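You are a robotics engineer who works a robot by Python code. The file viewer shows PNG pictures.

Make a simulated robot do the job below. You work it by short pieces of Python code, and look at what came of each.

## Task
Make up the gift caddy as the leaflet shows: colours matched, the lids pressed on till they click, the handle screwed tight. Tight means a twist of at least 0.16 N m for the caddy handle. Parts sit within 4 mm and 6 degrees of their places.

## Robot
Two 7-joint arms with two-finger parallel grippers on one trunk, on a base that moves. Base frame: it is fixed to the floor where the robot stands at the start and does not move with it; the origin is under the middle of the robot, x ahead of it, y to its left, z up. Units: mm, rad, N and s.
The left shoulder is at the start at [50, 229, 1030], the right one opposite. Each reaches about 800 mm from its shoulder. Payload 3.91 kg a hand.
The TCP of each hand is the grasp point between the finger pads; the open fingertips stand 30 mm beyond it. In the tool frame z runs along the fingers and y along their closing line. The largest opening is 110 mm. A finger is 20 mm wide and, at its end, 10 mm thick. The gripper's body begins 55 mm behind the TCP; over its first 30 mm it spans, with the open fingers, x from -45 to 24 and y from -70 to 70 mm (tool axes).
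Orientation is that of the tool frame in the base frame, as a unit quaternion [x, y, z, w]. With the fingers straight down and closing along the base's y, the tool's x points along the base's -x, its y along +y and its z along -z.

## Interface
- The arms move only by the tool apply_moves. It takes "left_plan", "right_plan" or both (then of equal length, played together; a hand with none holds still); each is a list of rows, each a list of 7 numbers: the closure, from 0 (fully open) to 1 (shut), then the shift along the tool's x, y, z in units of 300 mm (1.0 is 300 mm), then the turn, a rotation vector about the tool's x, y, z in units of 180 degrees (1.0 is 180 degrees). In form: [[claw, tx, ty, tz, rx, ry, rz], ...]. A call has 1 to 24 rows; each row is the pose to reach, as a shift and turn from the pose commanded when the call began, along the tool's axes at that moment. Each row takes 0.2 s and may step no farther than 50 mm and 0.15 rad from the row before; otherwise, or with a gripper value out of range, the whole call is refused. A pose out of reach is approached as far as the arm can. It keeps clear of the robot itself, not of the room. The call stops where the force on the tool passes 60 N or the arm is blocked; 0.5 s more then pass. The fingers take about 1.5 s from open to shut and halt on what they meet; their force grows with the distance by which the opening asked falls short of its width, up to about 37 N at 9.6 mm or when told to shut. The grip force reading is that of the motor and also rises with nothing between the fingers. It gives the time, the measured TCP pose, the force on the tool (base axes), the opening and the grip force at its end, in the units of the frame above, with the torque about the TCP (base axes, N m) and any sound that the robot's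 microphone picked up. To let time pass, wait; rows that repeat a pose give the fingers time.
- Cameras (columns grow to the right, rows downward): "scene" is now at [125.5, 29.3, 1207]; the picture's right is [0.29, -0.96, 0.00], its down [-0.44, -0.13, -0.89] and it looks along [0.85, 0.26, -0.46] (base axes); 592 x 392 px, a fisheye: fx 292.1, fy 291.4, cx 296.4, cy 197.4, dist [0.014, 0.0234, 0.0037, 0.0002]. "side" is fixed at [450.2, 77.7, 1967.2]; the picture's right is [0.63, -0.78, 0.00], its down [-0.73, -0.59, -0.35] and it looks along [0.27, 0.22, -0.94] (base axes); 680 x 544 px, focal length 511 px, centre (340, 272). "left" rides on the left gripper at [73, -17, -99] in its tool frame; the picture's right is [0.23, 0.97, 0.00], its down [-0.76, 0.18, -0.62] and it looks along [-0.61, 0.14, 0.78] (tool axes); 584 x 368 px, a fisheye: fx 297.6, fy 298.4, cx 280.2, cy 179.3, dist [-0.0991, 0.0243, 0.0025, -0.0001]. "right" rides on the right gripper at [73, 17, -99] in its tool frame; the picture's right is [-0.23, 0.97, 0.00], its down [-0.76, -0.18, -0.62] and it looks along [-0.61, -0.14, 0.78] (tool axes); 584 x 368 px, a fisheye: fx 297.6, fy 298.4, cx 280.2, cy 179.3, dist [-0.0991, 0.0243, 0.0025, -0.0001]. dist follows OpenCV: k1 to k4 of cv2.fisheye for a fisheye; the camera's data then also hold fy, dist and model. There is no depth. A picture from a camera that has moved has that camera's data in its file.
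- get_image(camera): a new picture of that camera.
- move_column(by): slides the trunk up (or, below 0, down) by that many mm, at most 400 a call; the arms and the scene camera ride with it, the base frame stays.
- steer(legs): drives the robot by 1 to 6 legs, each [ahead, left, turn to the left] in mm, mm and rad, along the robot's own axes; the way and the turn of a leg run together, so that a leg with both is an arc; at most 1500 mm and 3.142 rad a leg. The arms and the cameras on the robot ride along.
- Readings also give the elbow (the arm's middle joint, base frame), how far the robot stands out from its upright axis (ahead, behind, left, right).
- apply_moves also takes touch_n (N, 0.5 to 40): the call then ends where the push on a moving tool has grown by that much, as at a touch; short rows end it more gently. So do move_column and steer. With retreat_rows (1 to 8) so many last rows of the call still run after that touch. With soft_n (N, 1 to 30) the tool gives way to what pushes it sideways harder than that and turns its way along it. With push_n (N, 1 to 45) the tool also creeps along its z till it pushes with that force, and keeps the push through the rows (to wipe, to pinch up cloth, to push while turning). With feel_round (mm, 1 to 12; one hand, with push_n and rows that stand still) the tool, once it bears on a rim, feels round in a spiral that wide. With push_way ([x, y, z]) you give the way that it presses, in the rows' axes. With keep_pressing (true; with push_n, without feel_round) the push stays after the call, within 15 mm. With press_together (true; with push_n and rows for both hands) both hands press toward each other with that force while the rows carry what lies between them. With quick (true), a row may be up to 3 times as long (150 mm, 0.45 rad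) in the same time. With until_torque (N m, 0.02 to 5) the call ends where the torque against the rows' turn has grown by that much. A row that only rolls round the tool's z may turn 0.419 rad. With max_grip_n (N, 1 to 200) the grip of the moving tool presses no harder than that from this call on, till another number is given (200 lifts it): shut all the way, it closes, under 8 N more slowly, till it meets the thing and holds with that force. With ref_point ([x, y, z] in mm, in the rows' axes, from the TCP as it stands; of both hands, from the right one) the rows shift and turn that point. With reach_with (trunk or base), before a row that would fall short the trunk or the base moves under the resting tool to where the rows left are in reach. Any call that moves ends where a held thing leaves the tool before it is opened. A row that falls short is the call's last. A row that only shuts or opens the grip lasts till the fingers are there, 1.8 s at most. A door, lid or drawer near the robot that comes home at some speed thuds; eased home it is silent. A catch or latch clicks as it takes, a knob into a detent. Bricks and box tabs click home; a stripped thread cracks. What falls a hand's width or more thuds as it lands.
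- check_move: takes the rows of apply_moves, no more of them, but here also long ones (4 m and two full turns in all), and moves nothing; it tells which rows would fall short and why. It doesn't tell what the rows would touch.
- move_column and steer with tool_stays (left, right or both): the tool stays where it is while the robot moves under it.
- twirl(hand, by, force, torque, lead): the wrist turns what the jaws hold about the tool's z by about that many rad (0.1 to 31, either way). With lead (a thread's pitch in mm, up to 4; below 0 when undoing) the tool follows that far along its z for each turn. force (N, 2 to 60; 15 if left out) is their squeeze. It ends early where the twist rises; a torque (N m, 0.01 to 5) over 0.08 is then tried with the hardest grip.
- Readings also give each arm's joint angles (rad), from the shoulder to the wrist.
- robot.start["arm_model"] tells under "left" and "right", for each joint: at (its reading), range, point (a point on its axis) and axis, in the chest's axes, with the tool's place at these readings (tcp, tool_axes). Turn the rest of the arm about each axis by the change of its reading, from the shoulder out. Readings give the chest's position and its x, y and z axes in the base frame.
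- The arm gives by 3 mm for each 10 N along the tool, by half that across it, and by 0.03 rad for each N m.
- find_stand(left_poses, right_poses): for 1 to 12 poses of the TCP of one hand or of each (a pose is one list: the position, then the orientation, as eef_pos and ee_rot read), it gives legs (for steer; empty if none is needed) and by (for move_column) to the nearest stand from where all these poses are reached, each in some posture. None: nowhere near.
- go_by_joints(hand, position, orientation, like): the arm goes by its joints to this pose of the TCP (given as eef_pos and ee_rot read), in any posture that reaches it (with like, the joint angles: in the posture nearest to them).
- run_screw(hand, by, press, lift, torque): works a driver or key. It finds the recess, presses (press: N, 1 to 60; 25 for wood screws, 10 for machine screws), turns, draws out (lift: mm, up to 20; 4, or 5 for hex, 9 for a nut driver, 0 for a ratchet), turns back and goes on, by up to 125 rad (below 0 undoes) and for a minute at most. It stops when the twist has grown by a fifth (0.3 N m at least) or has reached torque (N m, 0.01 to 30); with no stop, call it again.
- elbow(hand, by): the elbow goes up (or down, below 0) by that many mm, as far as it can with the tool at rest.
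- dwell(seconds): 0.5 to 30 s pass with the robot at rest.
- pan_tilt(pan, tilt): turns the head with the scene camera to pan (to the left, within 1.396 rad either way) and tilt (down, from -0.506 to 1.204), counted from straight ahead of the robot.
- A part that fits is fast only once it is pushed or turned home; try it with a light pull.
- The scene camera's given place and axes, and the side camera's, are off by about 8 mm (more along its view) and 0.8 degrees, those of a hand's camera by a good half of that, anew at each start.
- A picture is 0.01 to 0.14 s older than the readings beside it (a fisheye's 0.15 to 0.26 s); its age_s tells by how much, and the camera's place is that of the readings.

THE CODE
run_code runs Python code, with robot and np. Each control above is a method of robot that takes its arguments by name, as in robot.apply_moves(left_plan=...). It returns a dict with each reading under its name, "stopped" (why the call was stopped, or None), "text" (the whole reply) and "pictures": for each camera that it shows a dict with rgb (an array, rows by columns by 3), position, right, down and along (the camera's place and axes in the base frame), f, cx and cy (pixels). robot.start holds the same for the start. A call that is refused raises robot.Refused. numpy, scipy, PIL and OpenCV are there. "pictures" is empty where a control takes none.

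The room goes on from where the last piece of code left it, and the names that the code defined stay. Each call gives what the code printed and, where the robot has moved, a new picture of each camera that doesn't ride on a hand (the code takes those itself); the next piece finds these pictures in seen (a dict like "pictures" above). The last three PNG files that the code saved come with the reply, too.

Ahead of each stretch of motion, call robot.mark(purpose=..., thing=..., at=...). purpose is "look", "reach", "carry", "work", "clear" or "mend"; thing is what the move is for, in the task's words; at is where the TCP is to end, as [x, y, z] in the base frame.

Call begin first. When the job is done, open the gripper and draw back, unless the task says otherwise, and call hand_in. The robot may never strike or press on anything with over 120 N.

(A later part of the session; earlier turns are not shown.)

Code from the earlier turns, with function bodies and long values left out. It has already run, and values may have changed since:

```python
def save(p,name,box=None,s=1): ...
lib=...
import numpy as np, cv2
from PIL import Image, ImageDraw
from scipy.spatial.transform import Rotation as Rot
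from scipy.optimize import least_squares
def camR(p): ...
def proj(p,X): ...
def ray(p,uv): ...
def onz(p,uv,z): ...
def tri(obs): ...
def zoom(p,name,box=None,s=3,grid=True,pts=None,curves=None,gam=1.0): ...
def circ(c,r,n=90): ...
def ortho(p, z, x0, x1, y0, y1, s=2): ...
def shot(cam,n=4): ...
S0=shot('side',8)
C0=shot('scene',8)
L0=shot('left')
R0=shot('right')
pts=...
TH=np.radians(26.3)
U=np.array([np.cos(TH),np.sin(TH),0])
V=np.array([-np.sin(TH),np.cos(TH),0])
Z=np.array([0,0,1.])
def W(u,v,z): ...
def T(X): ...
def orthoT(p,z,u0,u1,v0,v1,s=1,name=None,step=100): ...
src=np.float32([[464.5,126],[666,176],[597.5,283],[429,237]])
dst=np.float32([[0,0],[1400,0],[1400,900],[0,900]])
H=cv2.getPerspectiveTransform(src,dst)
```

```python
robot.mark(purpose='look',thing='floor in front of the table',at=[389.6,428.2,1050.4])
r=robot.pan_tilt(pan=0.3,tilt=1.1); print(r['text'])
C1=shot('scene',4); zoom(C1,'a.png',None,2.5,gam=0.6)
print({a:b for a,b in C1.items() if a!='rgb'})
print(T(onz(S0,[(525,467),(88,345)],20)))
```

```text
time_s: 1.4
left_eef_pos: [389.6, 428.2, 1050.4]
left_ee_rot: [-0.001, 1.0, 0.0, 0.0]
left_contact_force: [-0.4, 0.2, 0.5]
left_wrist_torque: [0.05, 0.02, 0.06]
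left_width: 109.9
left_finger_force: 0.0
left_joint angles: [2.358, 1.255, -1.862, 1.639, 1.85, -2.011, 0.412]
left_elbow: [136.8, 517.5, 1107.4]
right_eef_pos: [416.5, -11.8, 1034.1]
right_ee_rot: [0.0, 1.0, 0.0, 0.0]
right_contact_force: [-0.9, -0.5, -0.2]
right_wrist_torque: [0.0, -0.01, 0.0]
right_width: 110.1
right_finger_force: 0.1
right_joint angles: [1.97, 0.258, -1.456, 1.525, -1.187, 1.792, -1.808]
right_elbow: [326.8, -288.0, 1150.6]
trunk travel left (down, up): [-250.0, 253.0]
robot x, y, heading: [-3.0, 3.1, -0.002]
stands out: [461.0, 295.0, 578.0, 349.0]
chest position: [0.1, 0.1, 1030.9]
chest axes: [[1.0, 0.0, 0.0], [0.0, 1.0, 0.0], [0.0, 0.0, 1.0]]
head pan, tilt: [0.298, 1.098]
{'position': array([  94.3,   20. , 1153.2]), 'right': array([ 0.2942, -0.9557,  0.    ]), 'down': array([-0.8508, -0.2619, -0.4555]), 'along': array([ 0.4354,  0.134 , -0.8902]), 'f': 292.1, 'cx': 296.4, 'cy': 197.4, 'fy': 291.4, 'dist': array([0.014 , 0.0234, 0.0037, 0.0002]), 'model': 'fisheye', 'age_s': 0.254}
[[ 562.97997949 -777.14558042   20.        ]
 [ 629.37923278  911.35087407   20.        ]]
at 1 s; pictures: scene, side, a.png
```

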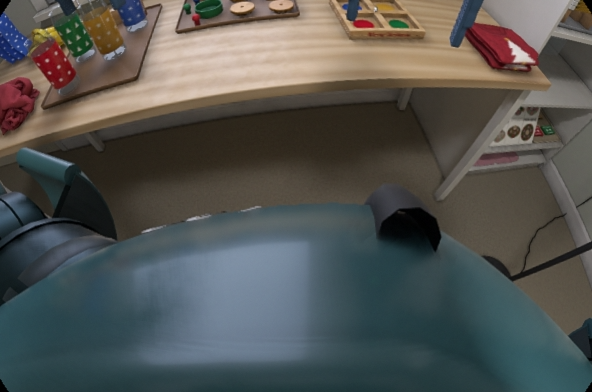

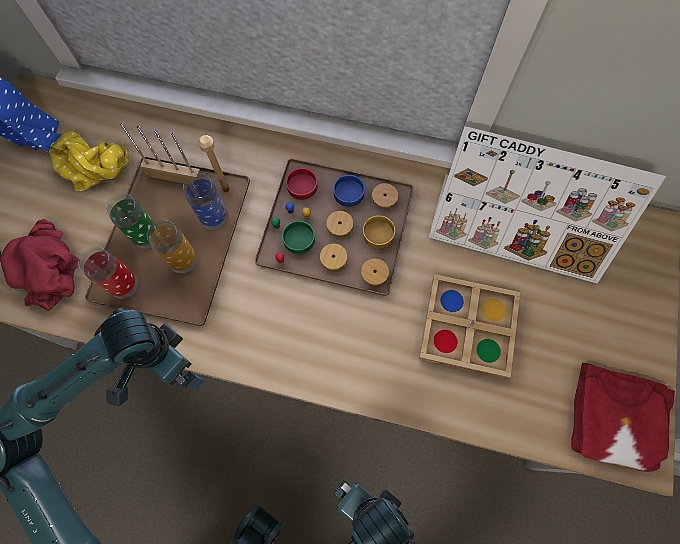

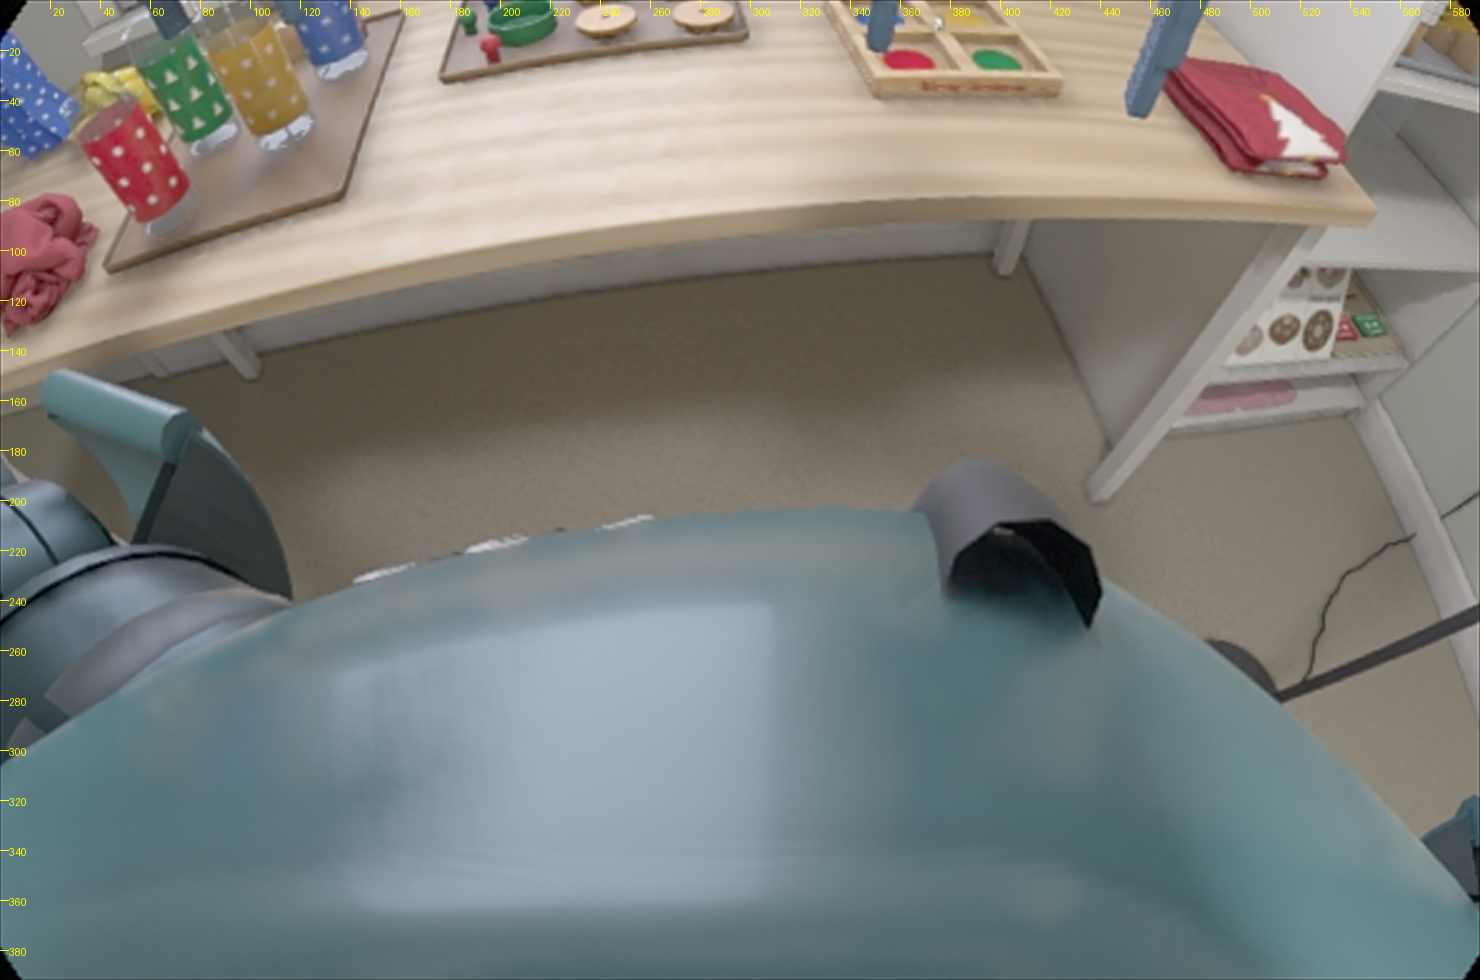

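```python
AM=robot.start['arm_model']
def fk(h,q,full=False):
    m=AM[h]; R=np.eye(3); t=np.zeros(3); pts=[]; axs=[]
    for i in range(7):
        p=np.array(m['point'][i]); a=np.array(m['axis'][i]); a=a/np.linalg.norm(a)
        pts.append(R@p+t); axs.append(R@a)
        Ri=Rot.from_rotvec(a*(q[i]-m['at'][i])).as_matrix()
        t=t+R@(p-Ri@p); R=R@Ri
    pos=R@np.array(m['tcp'])+t; Rt=R@np.array(m['tool_axes']).T
    return (pos,Rt,np.array(pts),np.array(axs)) if full else (pos,Rt)
def Rz(a): return Rot.from_rotvec([0,0,a]).as_matrix()
RDOWN=np.diag([-1.,1,-1])
def ori(yaw=0,tilt=0,side=0):
    # yaw (deg, table axes, 0: camera on the robot's side); tilt: fingers point away from the camera side (+) ; side: about tool x
    return Rz(TH+np.radians(yaw))@RDOWN@Rot.from_rotvec([0,-np.radians(tilt),0]).as_matrix()@Rot.from_rotvec([np.radians(side),0,0]).as_matrix()
def pose7(p,R): return list(map(float,p))+list(map(float,Rot.from_matrix(R).as_quat()))
print(T(ori(0,30)[:,2]))
for nm,p,R in [('handle',W(1030,315,985),ori()),('redcup vert',W(1090,125,815),ori()),('far',W(1200,0,985),ori()),('farther',W(1350,0,985),ori())]:
    r=robot.find_stand(left_poses=[pose7(p,R)]); print(nm,r['text'] if r else r)
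r=robot.find_stand(left_poses=[pose7(W(1090,125,815),ori(0,20)),pose7(W(805,-365,1020),ori(0,0))],right_poses=[pose7(W(1000,-100,815),ori(0,20)),pose7(W(705,-365,815),ori(0,20))]); print(r)
for h in('left','right'):
    m=AM[h]; P_=np.array(m['point']); print(np.linalg.norm(P_[3]-P_[1]),np.linalg.norm(P_[5]-P_[3]))
    print([ (q4,round(np.linalg.norm(fk(h,[0,0,0,q4,0,0,0],True)[2][5]-P_[1]))) for q4 in (0.035,0.3,0.6,0.9,1.5,2.0,2.5)])
```

```text
[ 5.00000000e-01 -2.50281126e-17 -8.66025404e-01]
handle legs: [[225.0, 300.0, 0.0], [0.0, 0.0, -0.524]]
by: 100.0
redcup vert legs: [[300.0, 150.0, 0.0], [0.0, 0.0, -0.524]]
by: 0.0
far legs: None
by: None
farther legs: None
by: None
{'stopped': None, 'text': 'legs: None\nby: None', 'legs': None, 'by': None, 'pictures': {}}
310.6198641426527 300.6395349916574
[(0.035, 611), (0.3, 609), (0.6, 595), (0.9, 567), (1.5, 474), (2.0, 363), (2.5, 230)]
310.6964113085312 300.69048870890475
[(0.035, 611), (0.3, 609), (0.6, 595), (0.9, 567), (1.5, 474), (2.0, 363), (2.5, 230)]
at 1 s; pictures: scene, side
```

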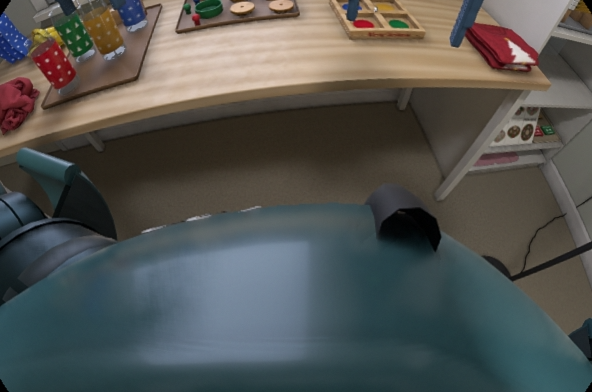

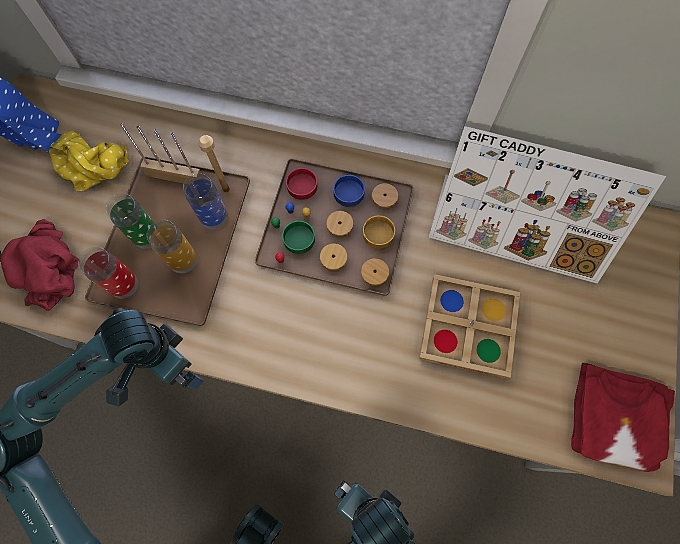

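```python
def stand_of(r):
    if r['legs'] is None: return None
    x=y=h=0
    for a,l,t in r['legs']:
        x+=a*np.cos(h)-l*np.sin(h); y+=a*np.sin(h)+l*np.cos(h); h+=t
    return T([x,y,0])[:2].round(),round(np.degrees(h-TH)),r['by'],r['legs']
for u in (900,950,980,1000,1030):
  for v in (-200,100):
    r=robot.find_stand(left_poses=[pose7(W(u,v+229,850),ori())],right_poses=[pose7(W(u,v-229,850),ori())]); print(u,v,stand_of(r))
for u in (1100,1130,1160):
    r=robot.find_stand(left_poses=[pose7(W(u,100,850),ori())]); print(u,stand_of(r))
```

```text
900 -200 (array([403., -32.]), 4, 0.0, [[375.0, 150.0, 0.0], [0.0, 0.0, 0.524]])
900 100 (array([402., 136.]), -11, 0.0, [[300.0, 300.0, 0.0], [0.0, 0.0, 0.262]])
950 -200 (array([ 403., -199.]), 4, 0.0, [[450.0, 0.0, 0.0], [0.0, 0.0, 0.524]])
950 100 (array([402., 136.]), 4, 0.0, [[300.0, 300.0, 0.0], [0.0, 0.0, 0.524]])
980 -200 (array([ 403., -199.]), 4, 0.0, [[450.0, 0.0, 0.0], [0.0, 0.0, 0.524]])
980 100 (array([402., 136.]), -11, 0.0, [[300.0, 300.0, 0.0], [0.0, 0.0, 0.262]])
1000 -200 (array([ 403., -199.]), 4, 0.0, [[450.0, 0.0, 0.0], [0.0, 0.0, 0.524]])
1000 100 (array([402., 136.]), 4, 0.0, [[300.0, 300.0, 0.0], [0.0, 0.0, 0.524]])
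1030 -200 None
1030 100 None
1100 (array([335.,   2.]), -56, 0.0, [[300.0, 150.0, 0.0], [0.0, 0.0, -0.524]])
1130 (array([335.,   2.]), -56, 0.0, [[300.0, 150.0, 0.0], [0.0, 0.0, -0.524]])
1160 None
at 1 s; pictures: scene, side
```

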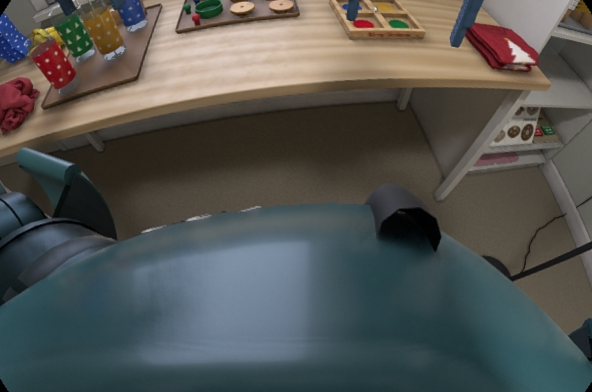

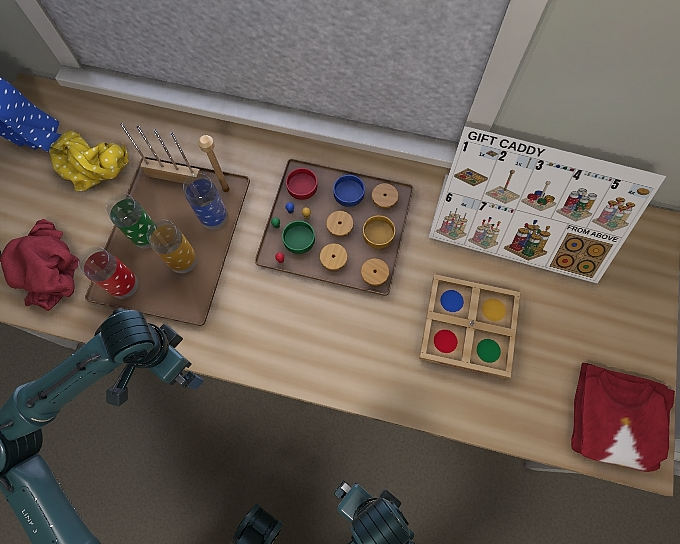

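```python
ST={}
def upd(r):
    global last
    last=r; return r
def base_pose(r=None):
    r=r or last; c=r['chest position']; ax=r['chest axes'][0]
    return np.array(c[:2]),np.arctan2(ax[1],ax[0])
def leg_to(u,v,head):
    c,h=base_pose(); d=Rz(-h)[:2,:2]@(W(u,v,0)[:2]-c); t=head-h
    Vm=np.eye(2) if abs(t)<1e-4 else np.array([[np.sin(t),-(1-np.cos(t))],[1-np.cos(t),np.sin(t)]])/t
    a=np.linalg.solve(Vm,d); return [float(a[0]),float(a[1]),float(t)]
robot.mark(purpose='reach',thing='caddy handle',at=list(W(925,335,1170)))
upd(robot.pan_tilt(pan=0.0,tilt=0.75))
upd(robot.move_column(by=120))
leg=leg_to(365,100,0.05); print(leg)
r=upd(robot.steer(legs=[leg])); print(r['text'])
L1=shot('left'); R1=shot('right'); C2=shot('scene'); S1=shot('side')
zoom(L1,'a.png',None,2.5); zoom(R1,'b.png',None,2.5)
```

```text
[289.74310156609084, 244.52943363178397, 0.05]
time_s: 7.6
left_eef_pos: [645.5, 705.9, 1170.2]
left_ee_rot: [-0.027, 1.0, 0.0, 0.0]
left_contact_force: [0.4, -0.5, 0.3]
left_wrist_torque: [0.02, -0.02, -0.01]
left_width: 109.9
left_finger_force: 0.1
left_joint angles: [2.37, 1.25, -1.873, 1.634, 1.855, -2.012, 0.41]
left_elbow: [390.3, 779.8, 1224.3]
right_eef_pos: [696.8, 269.1, 1153.3]
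right_ee_rot: [-0.027, 1.0, 0.0, 0.0]
right_contact_force: [0.8, 0.3, 0.3]
right_wrist_torque: [0.01, -0.02, -0.01]
right_width: 110.1
right_finger_force: 0.1
right_joint angles: [1.974, 0.257, -1.454, 1.52, -1.183, 1.798, -1.81]
right_elbow: [627.0, -11.8, 1266.2]
trunk travel left (down, up): [-367.0, 136.0]
robot x, y, heading: [278.3, 257.2, 0.047]
stands out: [461.0, 295.0, 578.0, 349.0]
chest position: [281.2, 258.2, 1147.8]
chest axes: [[0.9986, 0.0524, 0.0002], [-0.0524, 0.9986, 0.0002], [-0.0002, -0.0002, 1.0]]
head pan, tilt: [-0.002, 0.752]
at 8 s; pictures: scene, side, a.png, b.png
```

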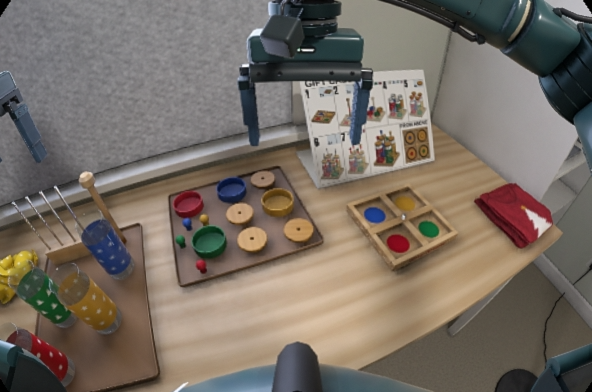

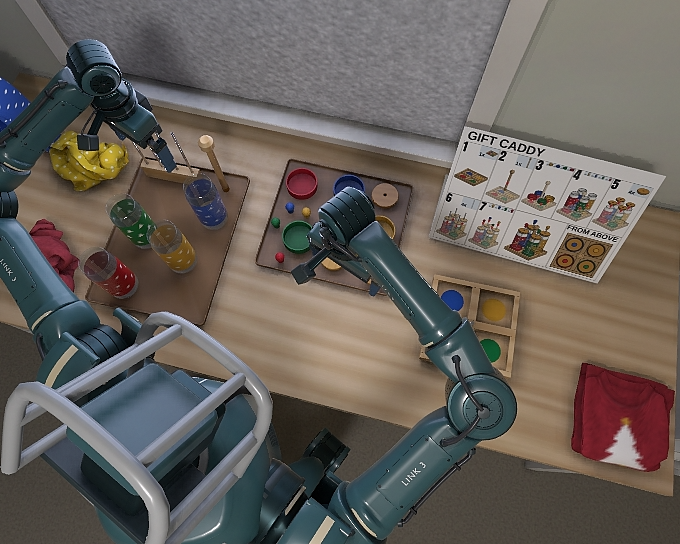

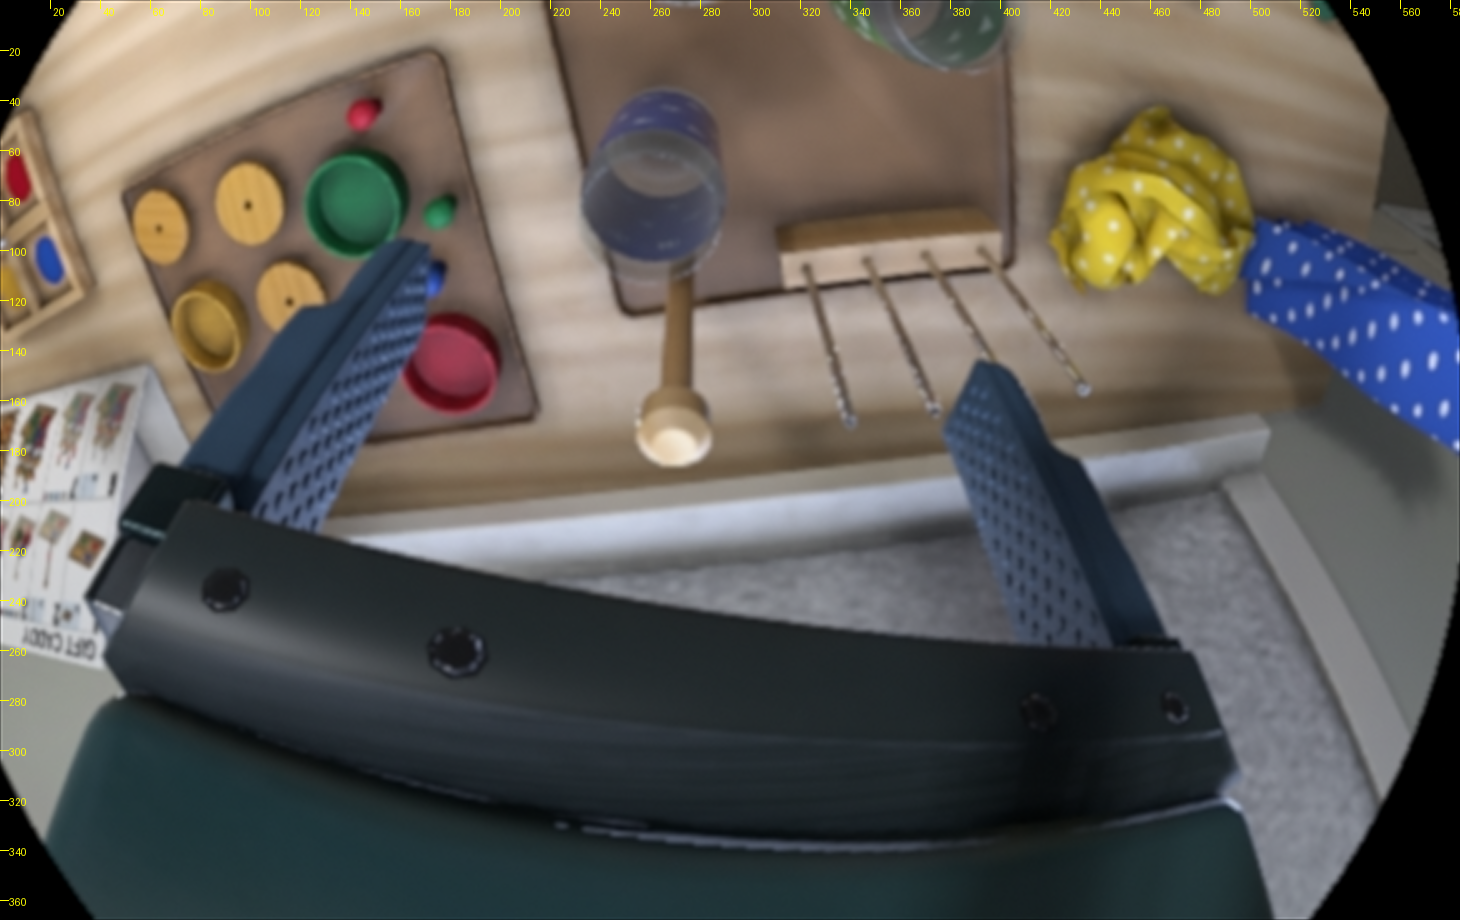

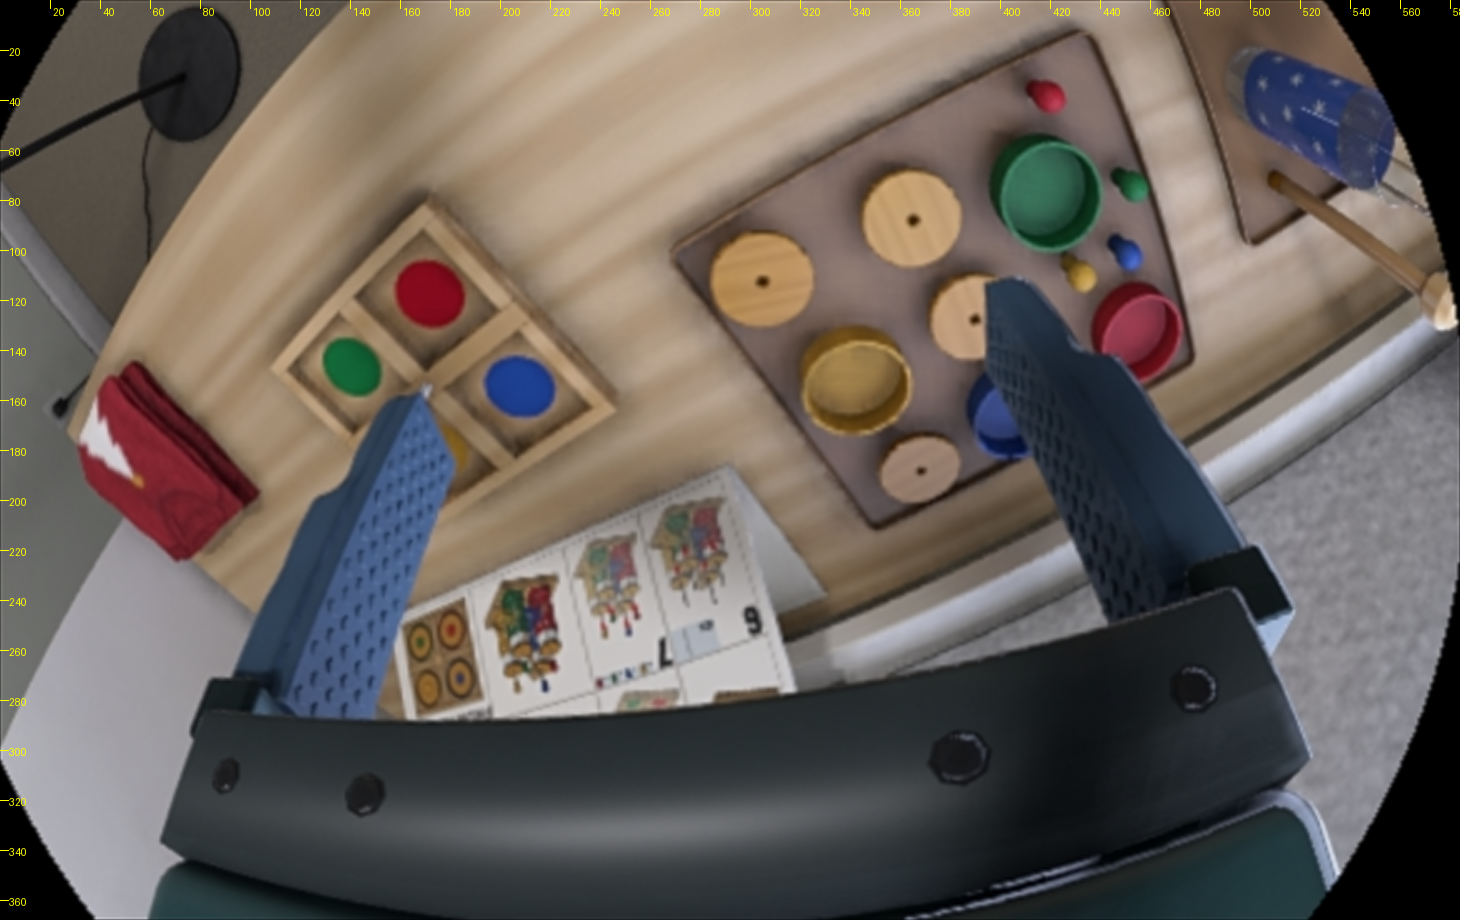

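```python
from scipy.ndimage import map_coordinates, gaussian_filter
PIC={'S0':S0,'C0':C0,'C1':C1,'C2':C2,'L0':L0,'R0':R0,'L1':L1,'R1':R1}
CAM={'S':'side','C':'scene','L':'left','R':'right'}
MNT={k:np.zeros(6) for k in 'SCLR'}; PN={}
def cor(n,m=None,pn=None):
    p=dict(PIC[n]); m=MNT[n[0]] if m is None else m
    pn=PN.get(n,np.zeros(6)) if pn is None else pn
    R=camR(p); pos=p['position']+R.T@m[:3]+pn[:3]
    R2=(Rot.from_rotvec(pn[3:]).as_matrix()@R.T@Rot.from_rotvec(m[3:]).as_matrix()).T
    p['position']=pos; p['right'],p['down'],p['along']=R2; return p
def samp(img,uv):
    return np.stack([map_coordinates(img[...,c],[uv[...,1],uv[...,0]],order=1,mode='nearest') for c in range(3)],-1)
def darkspot(p,uv,w=4):
    g=p['rgb'].mean(2); uv=np.array(uv,float)
    for it in range(5):
        x0,y0=int(round(uv[0])),int(round(uv[1])); yy,xx=np.mgrid[y0-w-1:y0+w+2,x0-w-1:x0+w+2]
        a=g[yy,xx]; rr=np.hypot(xx-uv[0],yy-uv[1]); bg=np.median(a[(rr>w-.7)&(rr<w+.7)])
        k=np.clip(bg-a-0.25*(bg-a.min()),0,None)*(rr<w); uv=np.array([(k*xx).sum(),(k*yy).sum()])/k.sum()
    return uv
def blob(p,uv,w):
    # sub-pixel outline of a uniformly coloured patch, by chroma
    img=p['rgb']; uv=np.array(uv,float)
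    for it in range(3):
        t=np.linspace(0,2*np.pi,48,endpoint=False); s=np.arange(0,w,0.25); D=np.c_[np.cos(t),np.sin(t)]
        c=samp(img,uv+D[:,None,:]*s[None,:,None]); ch=c/(c.sum(-1,keepdims=True)+15)
        c0=np.median(c[:,:8].reshape(-1,3),0); ch0=c0/(c0.sum()+15)
        d=np.linalg.norm(ch-ch0,axis=-1); E=[]
        for i in range(48):
            top=d[i].max(); j=np.argmax(d[i]>0.5*top)
            if top<0.04 or j==0: continue
            j0=max(j-7,0); j1=min(j+7,len(s)-1); a=c[i,j0]; b=c[i,j1]; f=(c[i,j0:j1+1]-a)@(b-a)/((b-a)@(b-a))
            k=np.argmax(f>0.5); ss=s[j0+k-1]+0.25*(0.5-f[k-1])/(f[k]-f[k-1]); E.append(uv+D[i]*ss)
        E=np.array(E); uv=E.mean(0) if it<2 else uv
    return E
def fitcirc(p,E,z,r=None):
    X=onz(p,E,z)[:,:2]; c=X.mean(0); r0=np.linalg.norm(X-c,axis=1).mean()
    f=lambda x:np.linalg.norm(X-x[:2],axis=1)-(x[2] if r is None else r)
    s=least_squares(f,[*c,r0],loss='cauchy',f_scale=0.5); return np.r_[s.x[:2],z],(s.x[2] if r is None else r),np.median(abs(s.fun))
def fitball(p,E):
    d=ray(p,E); c=d.mean(0); c/=np.linalg.norm(c); uv=proj(p,p['position']+100*c)[0]
    f=lambda x:np.arccos(np.clip(d@ray(p,x[:2])[0],-1,1))*p['f']-x[2]
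    s=least_squares(f,[*uv,np.linalg.norm(E-uv,axis=1).mean()],loss='cauchy',f_scale=0.2); return s.x[:2],s.x[2]/p['f']
OBS={}
def ob(n,k,uv,sig=0.4): OBS[(n,k)]=(np.array(uv,float),sig)
holes={'S0':dict(la=(333,255.8),lb=(374.5,271),lc=(339.3,222.3),ld=(384.5,194.5)),
'L1':dict(la=(98.8,81.7),lb=(63.2,91),lc=(115.5,120.2)),
'R1':dict(la=(364.8,87.4),lb=(304.8,112.3),lc=(389.8,127.2),ld=(368,187.8)),
'C2':dict(la=(253,239.5),lb=(298.5,230),lc=(240,212),ld=(263,178.3)),
'C0':dict(la=(247.7,203.7),lb=(283.7,203),lc=(245.7,191))}
for n,d in holes.items():
    for k,uv in d.items():
        q=darkspot(PIC[n],uv,3 if n[0]=='C' else 4); ob(n,k,q,0.25); print(n,k,q.round(2))
dots={'S0':dict(dr=(445.2,341),dg=(488.2,350.2),db=(451.6,300.5),dy=(493.5,309.5)),
'R1':dict(dr=(171.6,117),dg=(140.7,146.5),db=(207.7,154)),
'C2':dict(dr=(398,243.5),dg=(429,229.5),db=(374.5,215)),
'C0':dict(dg=(392.7,217.5)),'C1':dict(dr=(363.5,24),dg=(398.5,24)),'R0':dict(dr=(359,253))}
cur={}
for n,d in dots.items():
    for k,uv in d.items():
        E=blob(PIC[n],uv,{'S':15,'R':18,'C':14}[n[0]]); c,r_,e=fitcirc(PIC[n],E,783); q=proj(PIC[n],c)[0]; ob(n,k,q,0.25); print(n,k,q.round(2),T(c).round(1),round(r_,1),round(e,2)); cur.setdefault(n,[]).append(E)
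zoom(C2,'a.png',(0,150,340,392),4.5)
zoom(L1,'b.png',(120,20,450,200),4.5)
zoom(R1,'c.png',(270,0,584,220),4.5)
```

```text
S0 la [332.96 255.79]
S0 lb [374.54 270.88]
S0 lc [339.33 222.32]
S0 ld [384.59 194.44]
L1 la [98.8  81.75]
L1 lb [63.13 91.18]
L1 lc [115.35 120.36]
R1 la [364.87  87.71]
R1 lb [304.64 112.24]
R1 lc [389.61 127.4 ]
R1 ld [368.05 187.97]
C2 la [251.5  237.96]
C2 lb [298.1 228.7]
C2 lc [239.18 212.26]
C2 ld [262.22 177.75]
C0 la [247.96 203.77]
C0 lb [283.96 203.01]
C0 lc [245.95 190.86]
S0 dr [445.17 340.79] [ 750.6 -312.5  783. ] 27.9 0.16
S0 dg [488.16 350.24] [ 750.7 -414.   783. ] 28.1 0.21
S0 db [451.54 300.48] [ 852.3 -312.4  783. ] 28.0 0.18
S0 dy [493.39 309.37] [ 852.5 -413.9  783. ] 28.1 0.2
R1 dr [171.25 117.36] [ 747.1 -319.7  783. ] 28.3 0.1
R1 dg [140.24 146.53] [ 745.8 -423.8  783. ] 28.0 0.14
R1 db [207.38 154.57] [ 851.4 -321.5  783. ] 28.5 0.12
C2 dr [397.76 242.97] [ 748.1 -312.3  783. ] 27.2 0.23
C2 dg [428.38 228.65] [ 749.  -413.4  783. ] 27.2 0.21
C2 db [374.26 214.57] [ 848.  -311.9  783. ] 27.2 0.21
C0 dg [392.84 218.05] [ 756.7 -412.7  783. ] 26.5 0.5
C1 dr [363.72  23.73] [ 738.9 -299.8  783. ] 23.2 0.8
C1 dg [398.09  23.7 ] [ 742.5 -398.   783. ] 23.0 1.15
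R0 dr [359.32 253.64] [ 773.5 -321.3  783. ] 28.6 0.28
at 8 s; pictures: a.png, b.png, c.png
```

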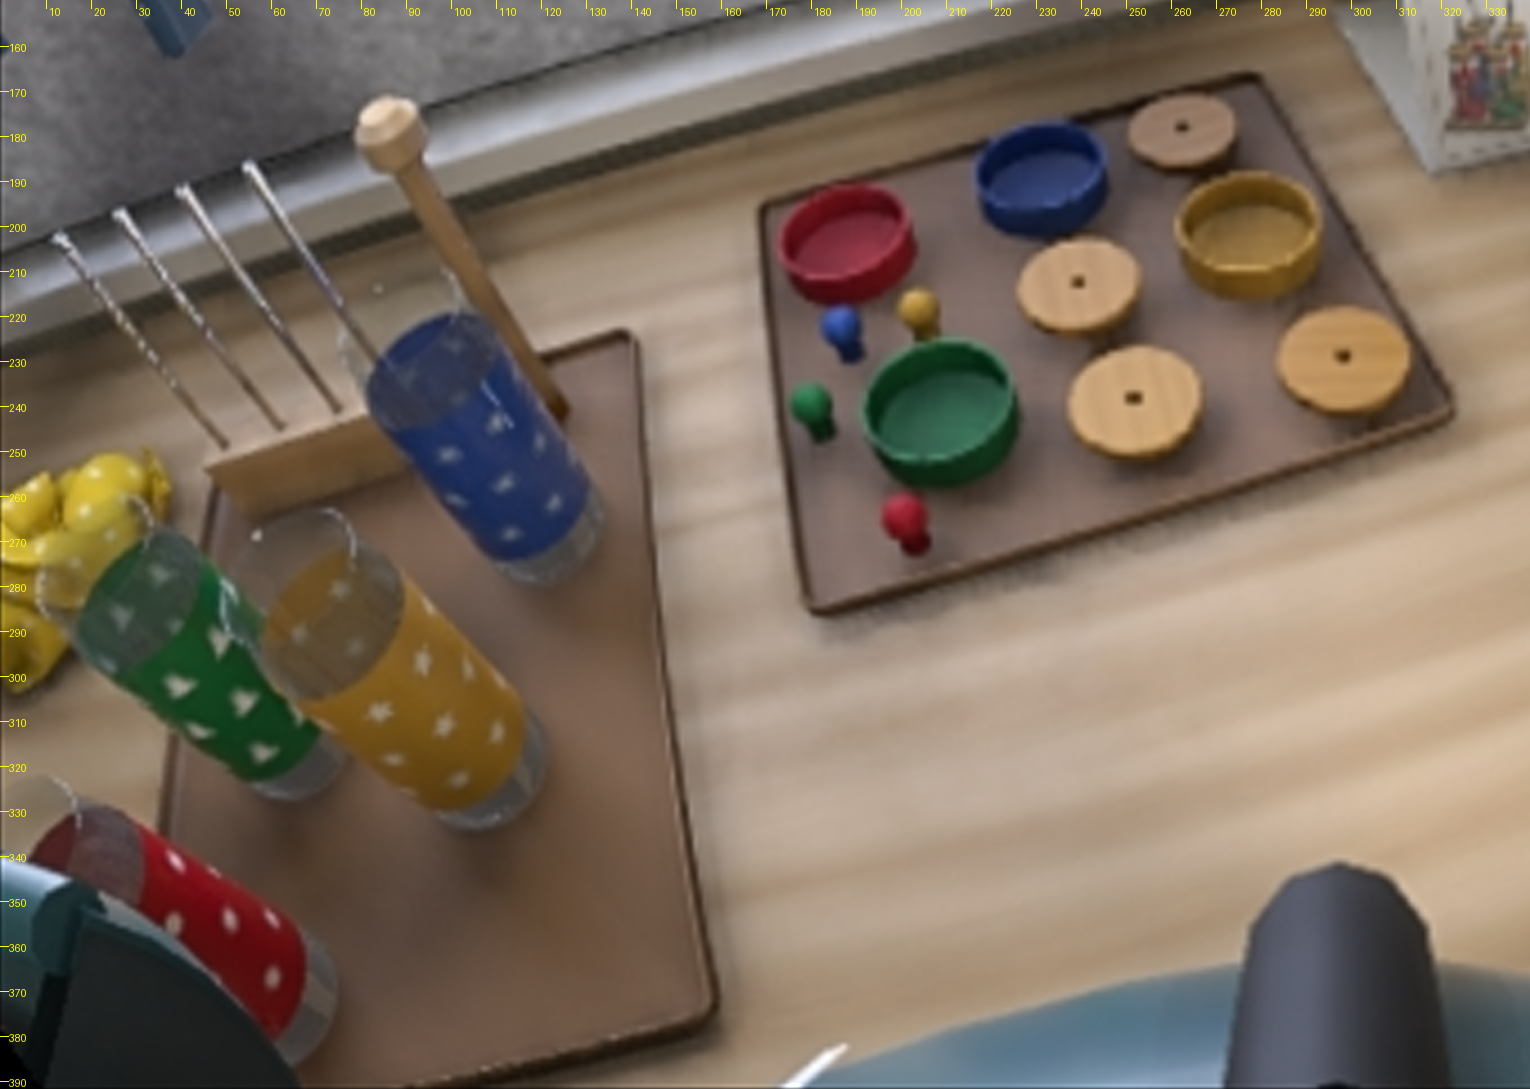

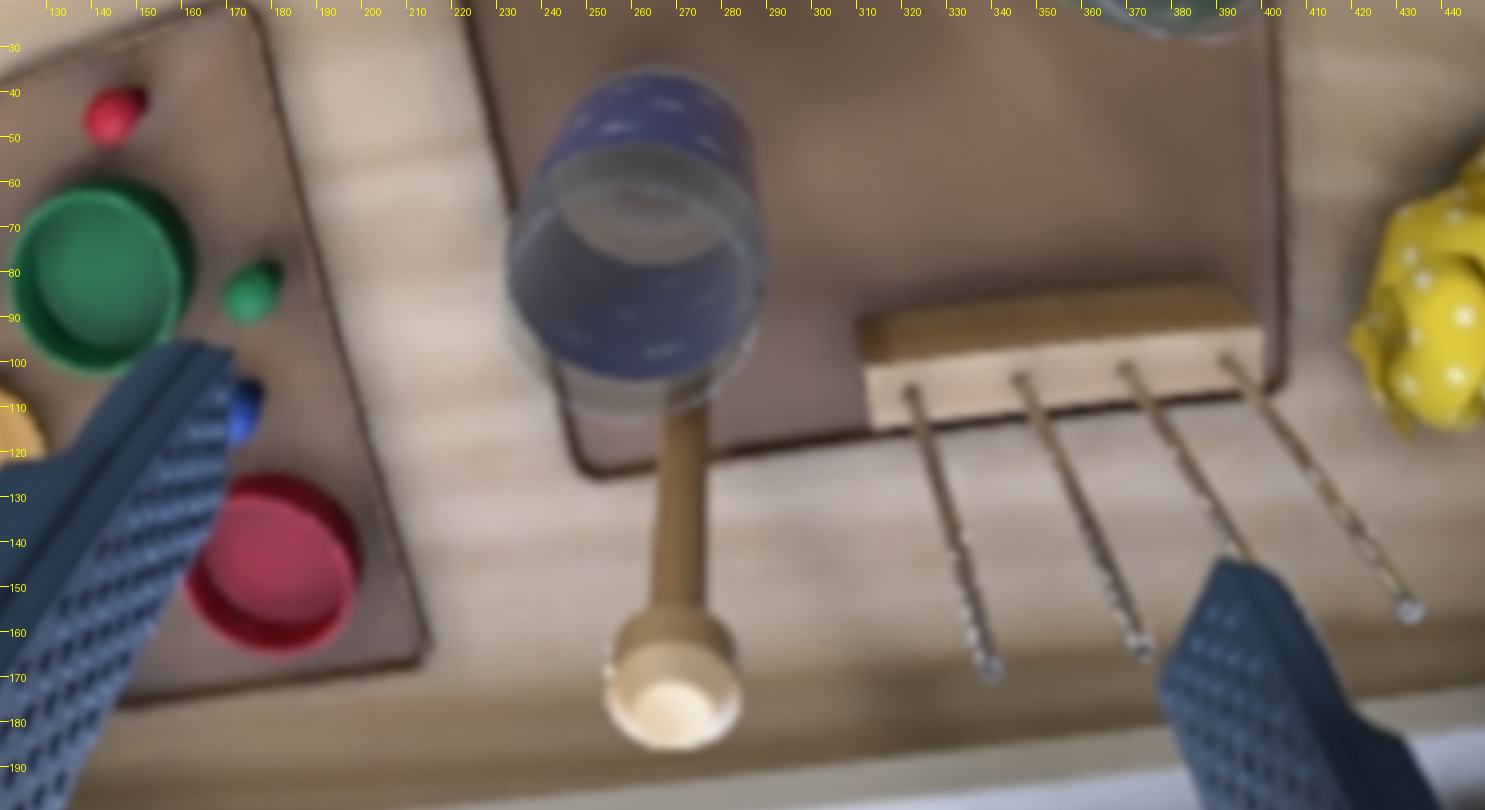

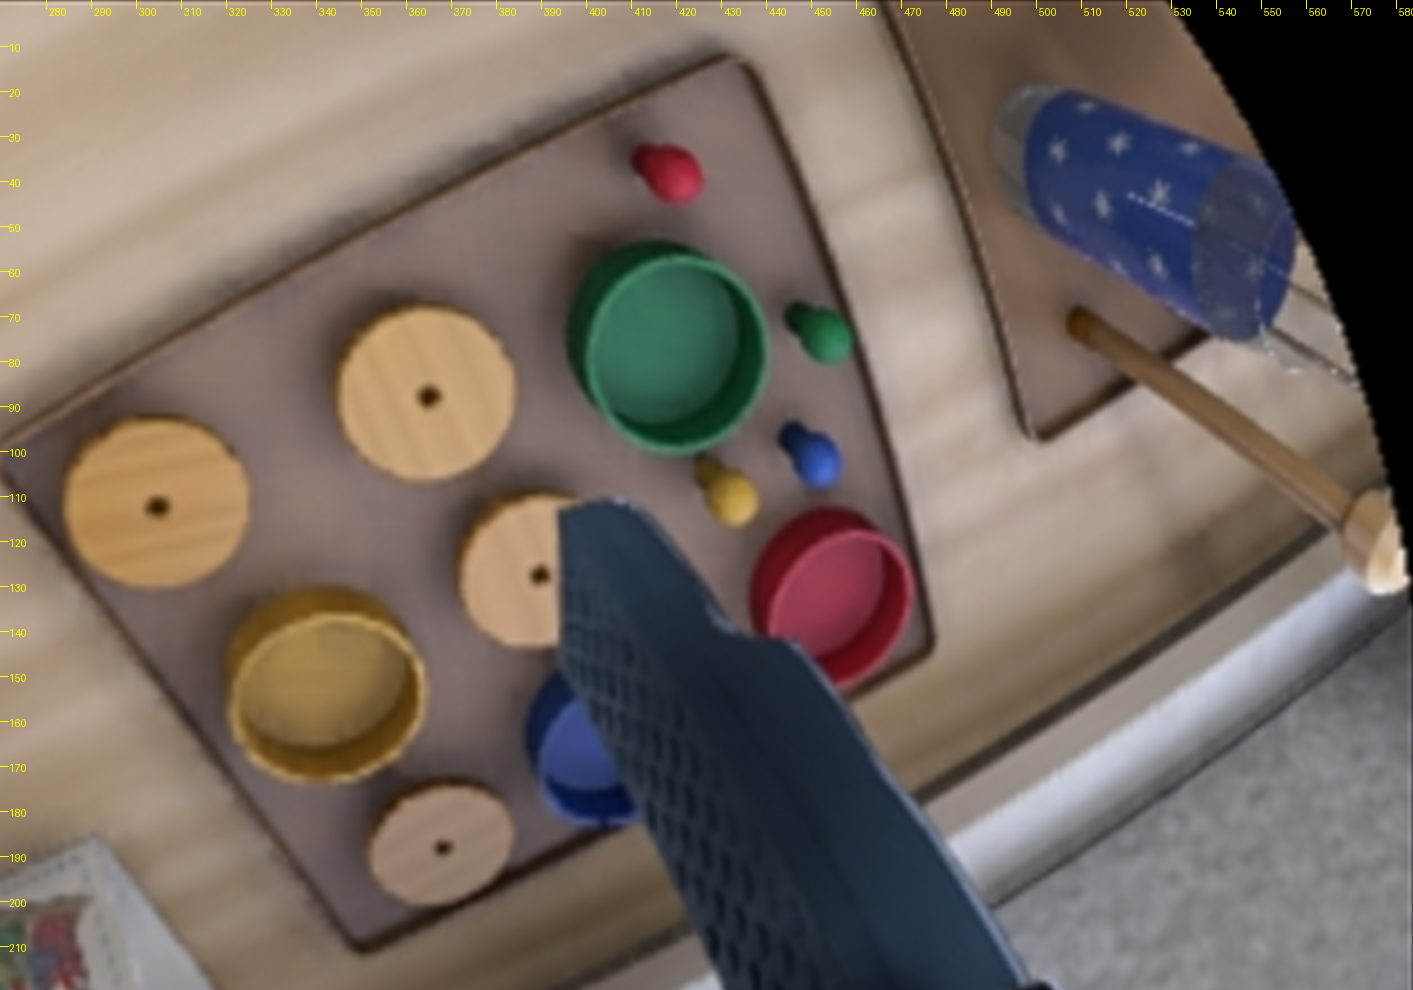

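```python
def zp(x,y,box,s): return (box[0]+(x+.5)/s-.5, box[1]+(y+.5)/s-.5)
def addm(n,box,s,d,sig=0.5):
    for k,xy in d.items(): ob(n,k,zp(*xy,box,s),sig)
addm('C2',(0,150),4.5,dict(tr=(904,515),tg=(811,403),tb=(841,326),ty=(918,309),knob=(386,115),s1=(249,167),s2=(183,191),s3=(121,215),s4=(60,239),f2=(338,410),f3=(282,428),f4=(226,446),k1=(814,612),k2=(762,207),k3=(1255,74),k4=(1452,410),m1=(714,1015),m2=(630,331)))
addm('L1',(120,20),4.5,dict(tr=(110,119),tg=(249,297),knob=(673,712),s1=(990,668),s2=(1141,649),s4=(1410,610),f1=(911,392),f2=(1019,378),f3=(1126,368),f4=(1227,358),k2=(424,658),m2=(588,471),m3=(1281,385)))
addm('R1',(270,0),4.5,dict(tr=(675,175),tg=(824,336),tb=(816,461),ty=(732,499),k1=(740,60),k2=(932,648),k3=(361,949),m2=(1035,437)))
addm('S0',(245,150),7,dict(tr=(243,747),tg=(213,503),tb=(315,397),ty=(429,430),k1=(80,797),k2=(313,68),k3=(1168,254),k4=(1000,1011)))
addm('S0',(70,110),6,dict(knob=(810,179),s1=(611,141),s2=(511,124),s3=(410,103),s4=(310,86),f2=(644,354),f3=(554,336),f4=(464,318),m1=(800,1286),m2=(1073,410),m4=(98,1135)))
addm('C0',(170,90),5,dict(tr=(176,606),tg=(140,541),tb=(185,503),ty=(248,501),k1=(86,662),k3=(596,417),k4=(652,620)),0.6)
addm('C0',(30,110),6,dict(m1=(694,920),m2=(868,486),m4=(130,943)),0.7)
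ob('L0','m1',(335.5,119.5),0.8); ob('L0','m4',(498,99),0.8); ob('L0','k1',(301,218),0.8); ob('L0','tr',(270.7,238.5),0.8)
ob('R0','tr',(540,183),0.8); ob('R0','k1',(551.5,159.5),0.8)
for k in list(OBS):
    if k[0]=='C1': OBS[k]=(OBS[k][0],0.6)
GROUPS=[['la','lb','lc','ld'],['dr','dg','db','dy'],['tr','tg','tb','ty'],['s1','s2','s3','s4'],['f1','f2','f3','f4'],['k1','k2','k3','k4','m1','m2','m3','m4']]
PT={}; PRI={}; EXTRA=[]
def bundle(verbose=True):
    global COV
    keys=sorted({k for n,k in OBS}); pics=sorted({n for n,k in OBS if n[0]!='S'})
    for k in keys:
        if k not in PT:
            o=[(cor(n),OBS[(n,kk)][0]) for n,kk in OBS if kk==k]
            PT[k]=tri(o)[0] if len(o)>1 else onz(o[0][0],o[0][1],790)
    ki={k:i for i,k in enumerate(keys)}; pi={n:i for i,n in enumerate(pics)}; ci={c:i for i,c in enumerate('SCLR')}
    sm={'S':[6,6,10,.012,.012,.012],'C':[6,6,10,.012,.012,.012],'L':[3.5,3.5,5,.007,.007,.007],'R':[3.5,3.5,5,.007,.007,.007]}
    sp=lambda n:np.array([.6,.6,.6,.0015,.0015,.0015])*(1.5 if n[0]=='C' else 1)
    SM=np.array([sm[c] for c in 'SCLR']); SP=np.array([sp(n) for n in pics])
    byp={}
    for (n,k),(uv,s) in OBS.items(): byp.setdefault(n,[]).append((ki[k],*uv,s))
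    byp={n:np.array(v) for n,v in byp.items()}
    x0=np.r_[(np.array([MNT[c] for c in 'SCLR'])/SM).ravel(),(np.array([PN.get(n,np.zeros(6)) for n in pics])/SP).ravel(),np.array([PT[k] for k in keys]).ravel()]
    n1=24+6*len(pics)
    def un(x): return x[:24].reshape(4,6)*SM,x[24:n1].reshape(-1,6)*SP,x[n1:].reshape(-1,3)
    def rob(e): return e/(1+(e/2.5)**2)**0.25
    def res(x):
        m,pn,X=un(x); out=[x[:n1]]
        for n,a in byp.items():
            p=cor(n,m[ci[n[0]]],pn[pi[n]] if n in pi else np.zeros(6))
            out.append(rob(((proj(p,X[a[:,0].astype(int)])-a[:,1:3])/a[:,3:4]).ravel()))
        for g in GROUPS:
            z=X[[ki[k] for k in g if k in ki],2]
            if len(z)>1: out.append((z-z.mean())/(1.0 if g[0]=='k1' else 0.3))
        for k,(val,sg) in PRI.items():
            if k in ki: out.append((X[ki[k]]-val)/np.array(sg))
        for f in EXTRA: out.append(np.atleast_1d(f({c:m[ci[c]] for c in ci},{k:X[ki[k]] for k in ki})))
        return np.concatenate(out)
    s=least_squares(res,x0,method='lm' ,max_nfev=20*len(x0))
    m,pn,X=un(s.x); C=np.linalg.pinv(s.jac.T@s.jac); sd=np.sqrt(np.diag(C))
    for c in ci: MNT[c]=m[ci[c]]
    for n in pi: PN[n]=pn[pi[n]]
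    for k in ki: PT[k]=X[ki[k]]
    COV={k:sd[n1:].reshape(-1,3)[ki[k]] for k in ki}
    if verbose:
        print('cost',round(2*s.cost,1),'dof',len(s.fun)-len(x0))
        for c in ci: print(c,MNT[c][:3].round(1),np.degrees(MNT[c][3:]).round(2),'sd',(sd[:24].reshape(4,6)*SM)[ci[c]][:3].round(1),np.degrees((sd[:24].reshape(4,6)*SM)[ci[c]][3:]).round(2))
        for (n,k),(uv,sg) in OBS.items():
            e=proj(cor(n),PT[k])[0]-uv
            if np.linalg.norm(e)>3*sg: print('  off',n,k,e.round(1))
def show(*ks):
    for k in ks or sorted(PT): print(k,T(PT[k]).round(1),COV.get(k,np.zeros(3)).round(1))
bundle(); show()
```

```text
cost 70.5 dof 153
S [-0.1 -4.7  3. ] [-0.33 -0.12  0.58] sd [4.2 4.2 3.4] [0.2  0.22 0.14]
C [  0.7 -10.  -16.4] [-0.13 -0.14  0.85] sd [2.7 2.6 2.7] [0.17 0.19 0.14]
L [-2.3  0.1 -0.5] [-0.34  0.09 -0.03] sd [2.5 2.4 3. ] [0.21 0.2  0.15]
R [ 0.7 -4.8  3.9] [ 0.25 -0.06 -0.36] sd [2.4 2.5 2.8] [0.21 0.18 0.13]
db [ 841.3 -307.   797.4] [3.  2.7 3. ]
dg [ 740.7 -406.   797.4] [3.  2.8 3. ]
dr [ 741.5 -306.3  797.4] [2.9 2.7 3. ]
dy [ 840.6 -406.7  797.4] [3.2 2.9 3. ]
f1 [1026.  389.  838.] [3.3 2.9 3.7]
f2 [1025.8  429.   838. ] [3.2 3.1 3.6]
f3 [1026.3  469.3  838. ] [3.2 3.2 3.6]
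f4 [1026.2  509.6  838. ] [3.3 3.3 3.7]
k1 [836.8 176.  793.3] [2.8 2.6 3.1]
k2 [1138.1  167.   794.6] [3.4 3.  3.1]
k3 [1128.5 -162.7  793.8] [3.8 3.  3.2]
k4 [ 826.4 -153.8  793.4] [3.1 2.7 3.1]
knob [1023.2  308.7 1005.8] [3.  2.7 3.2]
la [890.7  -6.5 805.5] [2.8 2.6 3. ]
lb [ 873.3 -113.6  805.6] [2.9 2.6 3. ]
lc [981.2  -2.8 805.6] [3.  2.7 3. ]
ld [1083.2  -98.6  805.6] [3.3 2.8 3. ]
m1 [660.2 257.5 793.4] [2.7 2.6 3.1]
m2 [1060.9  259.8  794. ] [3.2 2.9 3.1]
m3 [1061.6  550.5  793.7] [3.4 3.6 3.2]
m4 [661.4 549.7 793.5] [3.1 3.4 3.1]
s1 [1026.6  389.3 1001.4] [3.1 2.8 3.2]
s2 [1026.9  429.3 1001.4] [3.1 3.  3.2]
s3 [1026.6  468.6 1001.4] [3.1 3.3 3.2]
s4 [1026.3  509.3 1001.4] [3.1 3.3 3.2]
tb [995.8 129.  812.4] [3.1 2.8 3. ]
tg [947.3 153.3 812.4] [2.9 2.7 3. ]
tr [859.  119.6 812.3] [2.8 2.6 3. ]
ty [991.2  85.6 812.3] [3.1 2.7 3. ]
at 8 s; pictures: none, as the robot has not moved
```

```python
def tool_of(r,h): return np.array(r[h+'_eef_pos'],float),Rot.from_quat(r[h+'_ee_rot']).as_matrix()
# nominal camera pose in the tool frame, averaged from the pictures
NOM={}
for h,c,ls in(('left','L',[(robot.start,L0),(last,L1)]),('right','R',[(robot.start,R0),(last,R1)])):
    a=[];b=[]
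    for r,p in ls:
        t,R=tool_of(r,h); a.append(R.T@(p['position']-t)); b.append(camR(p)@R)
    print(h,np.round(a,2),np.round(b,4))
    NOM[c]=(np.mean(a,0),Rot.from_matrix(b).mean().as_matrix())
def toolcam(c,img=None,m=None):
    p=dict(PIC[c+'1']); m=MNT[c] if m is None else m; t,R=NOM[c]
    p['position']=t+R.T@m[:3]; p['right'],p['down'],p['along']=(R.T@Rot.from_rotvec(m[3:]).as_matrix()).T
    if img is not None: p['rgb']=img['rgb']
    return p
def seg(a,b,n=40): return np.linspace(a,b,n)
def fingers(p,w):
    cs=[]
    for s in(-1,1):
        y=s*w/2
        for a,b in[((10,y,-50),(10,y,30)),((-10,y,-50),(-10,y,30)),((10,y,30),(-10,y,30)),((10,y,30),(10,y+s*10,30)),((10,y+s*10,0),(10,y+s*10,30))]: cs.append(proj(p,seg(a,b)))
    return cs
for c,nm in(('L','a.png'),('R','b.png')):
    p=toolcam(c); zoom(p,nm,(60,80,520,330),3.3,curves=fingers(p,110),gam=0.6)
```

```text
left [[ 72.13 -16.66 -98.3 ]
 [ 70.72 -16.91 -97.5 ]] [[[ 2.258e-01  9.742e-01 -1.700e-03]
  [-7.625e-01  1.756e-01 -6.228e-01]
  [-6.064e-01  1.419e-01  7.824e-01]]

 [[ 2.262e-01  9.741e-01 -3.000e-04]
  [-7.626e-01  1.769e-01 -6.222e-01]
  [-6.060e-01  1.409e-01  7.829e-01]]]
right [[ 73.7   17.5  -97.7 ]
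 [ 72.88  17.16 -99.  ]] [[[-2.273e-01  9.738e-01 -7.000e-04]
  [-7.617e-01 -1.783e-01 -6.230e-01]
  [-6.068e-01 -1.410e-01  7.823e-01]]

 [[-2.277e-01  9.737e-01 -1.200e-03]
  [-7.617e-01 -1.790e-01 -6.227e-01]
  [-6.066e-01 -1.409e-01  7.825e-01]]]
at 8 s; pictures: a.png, b.png
```

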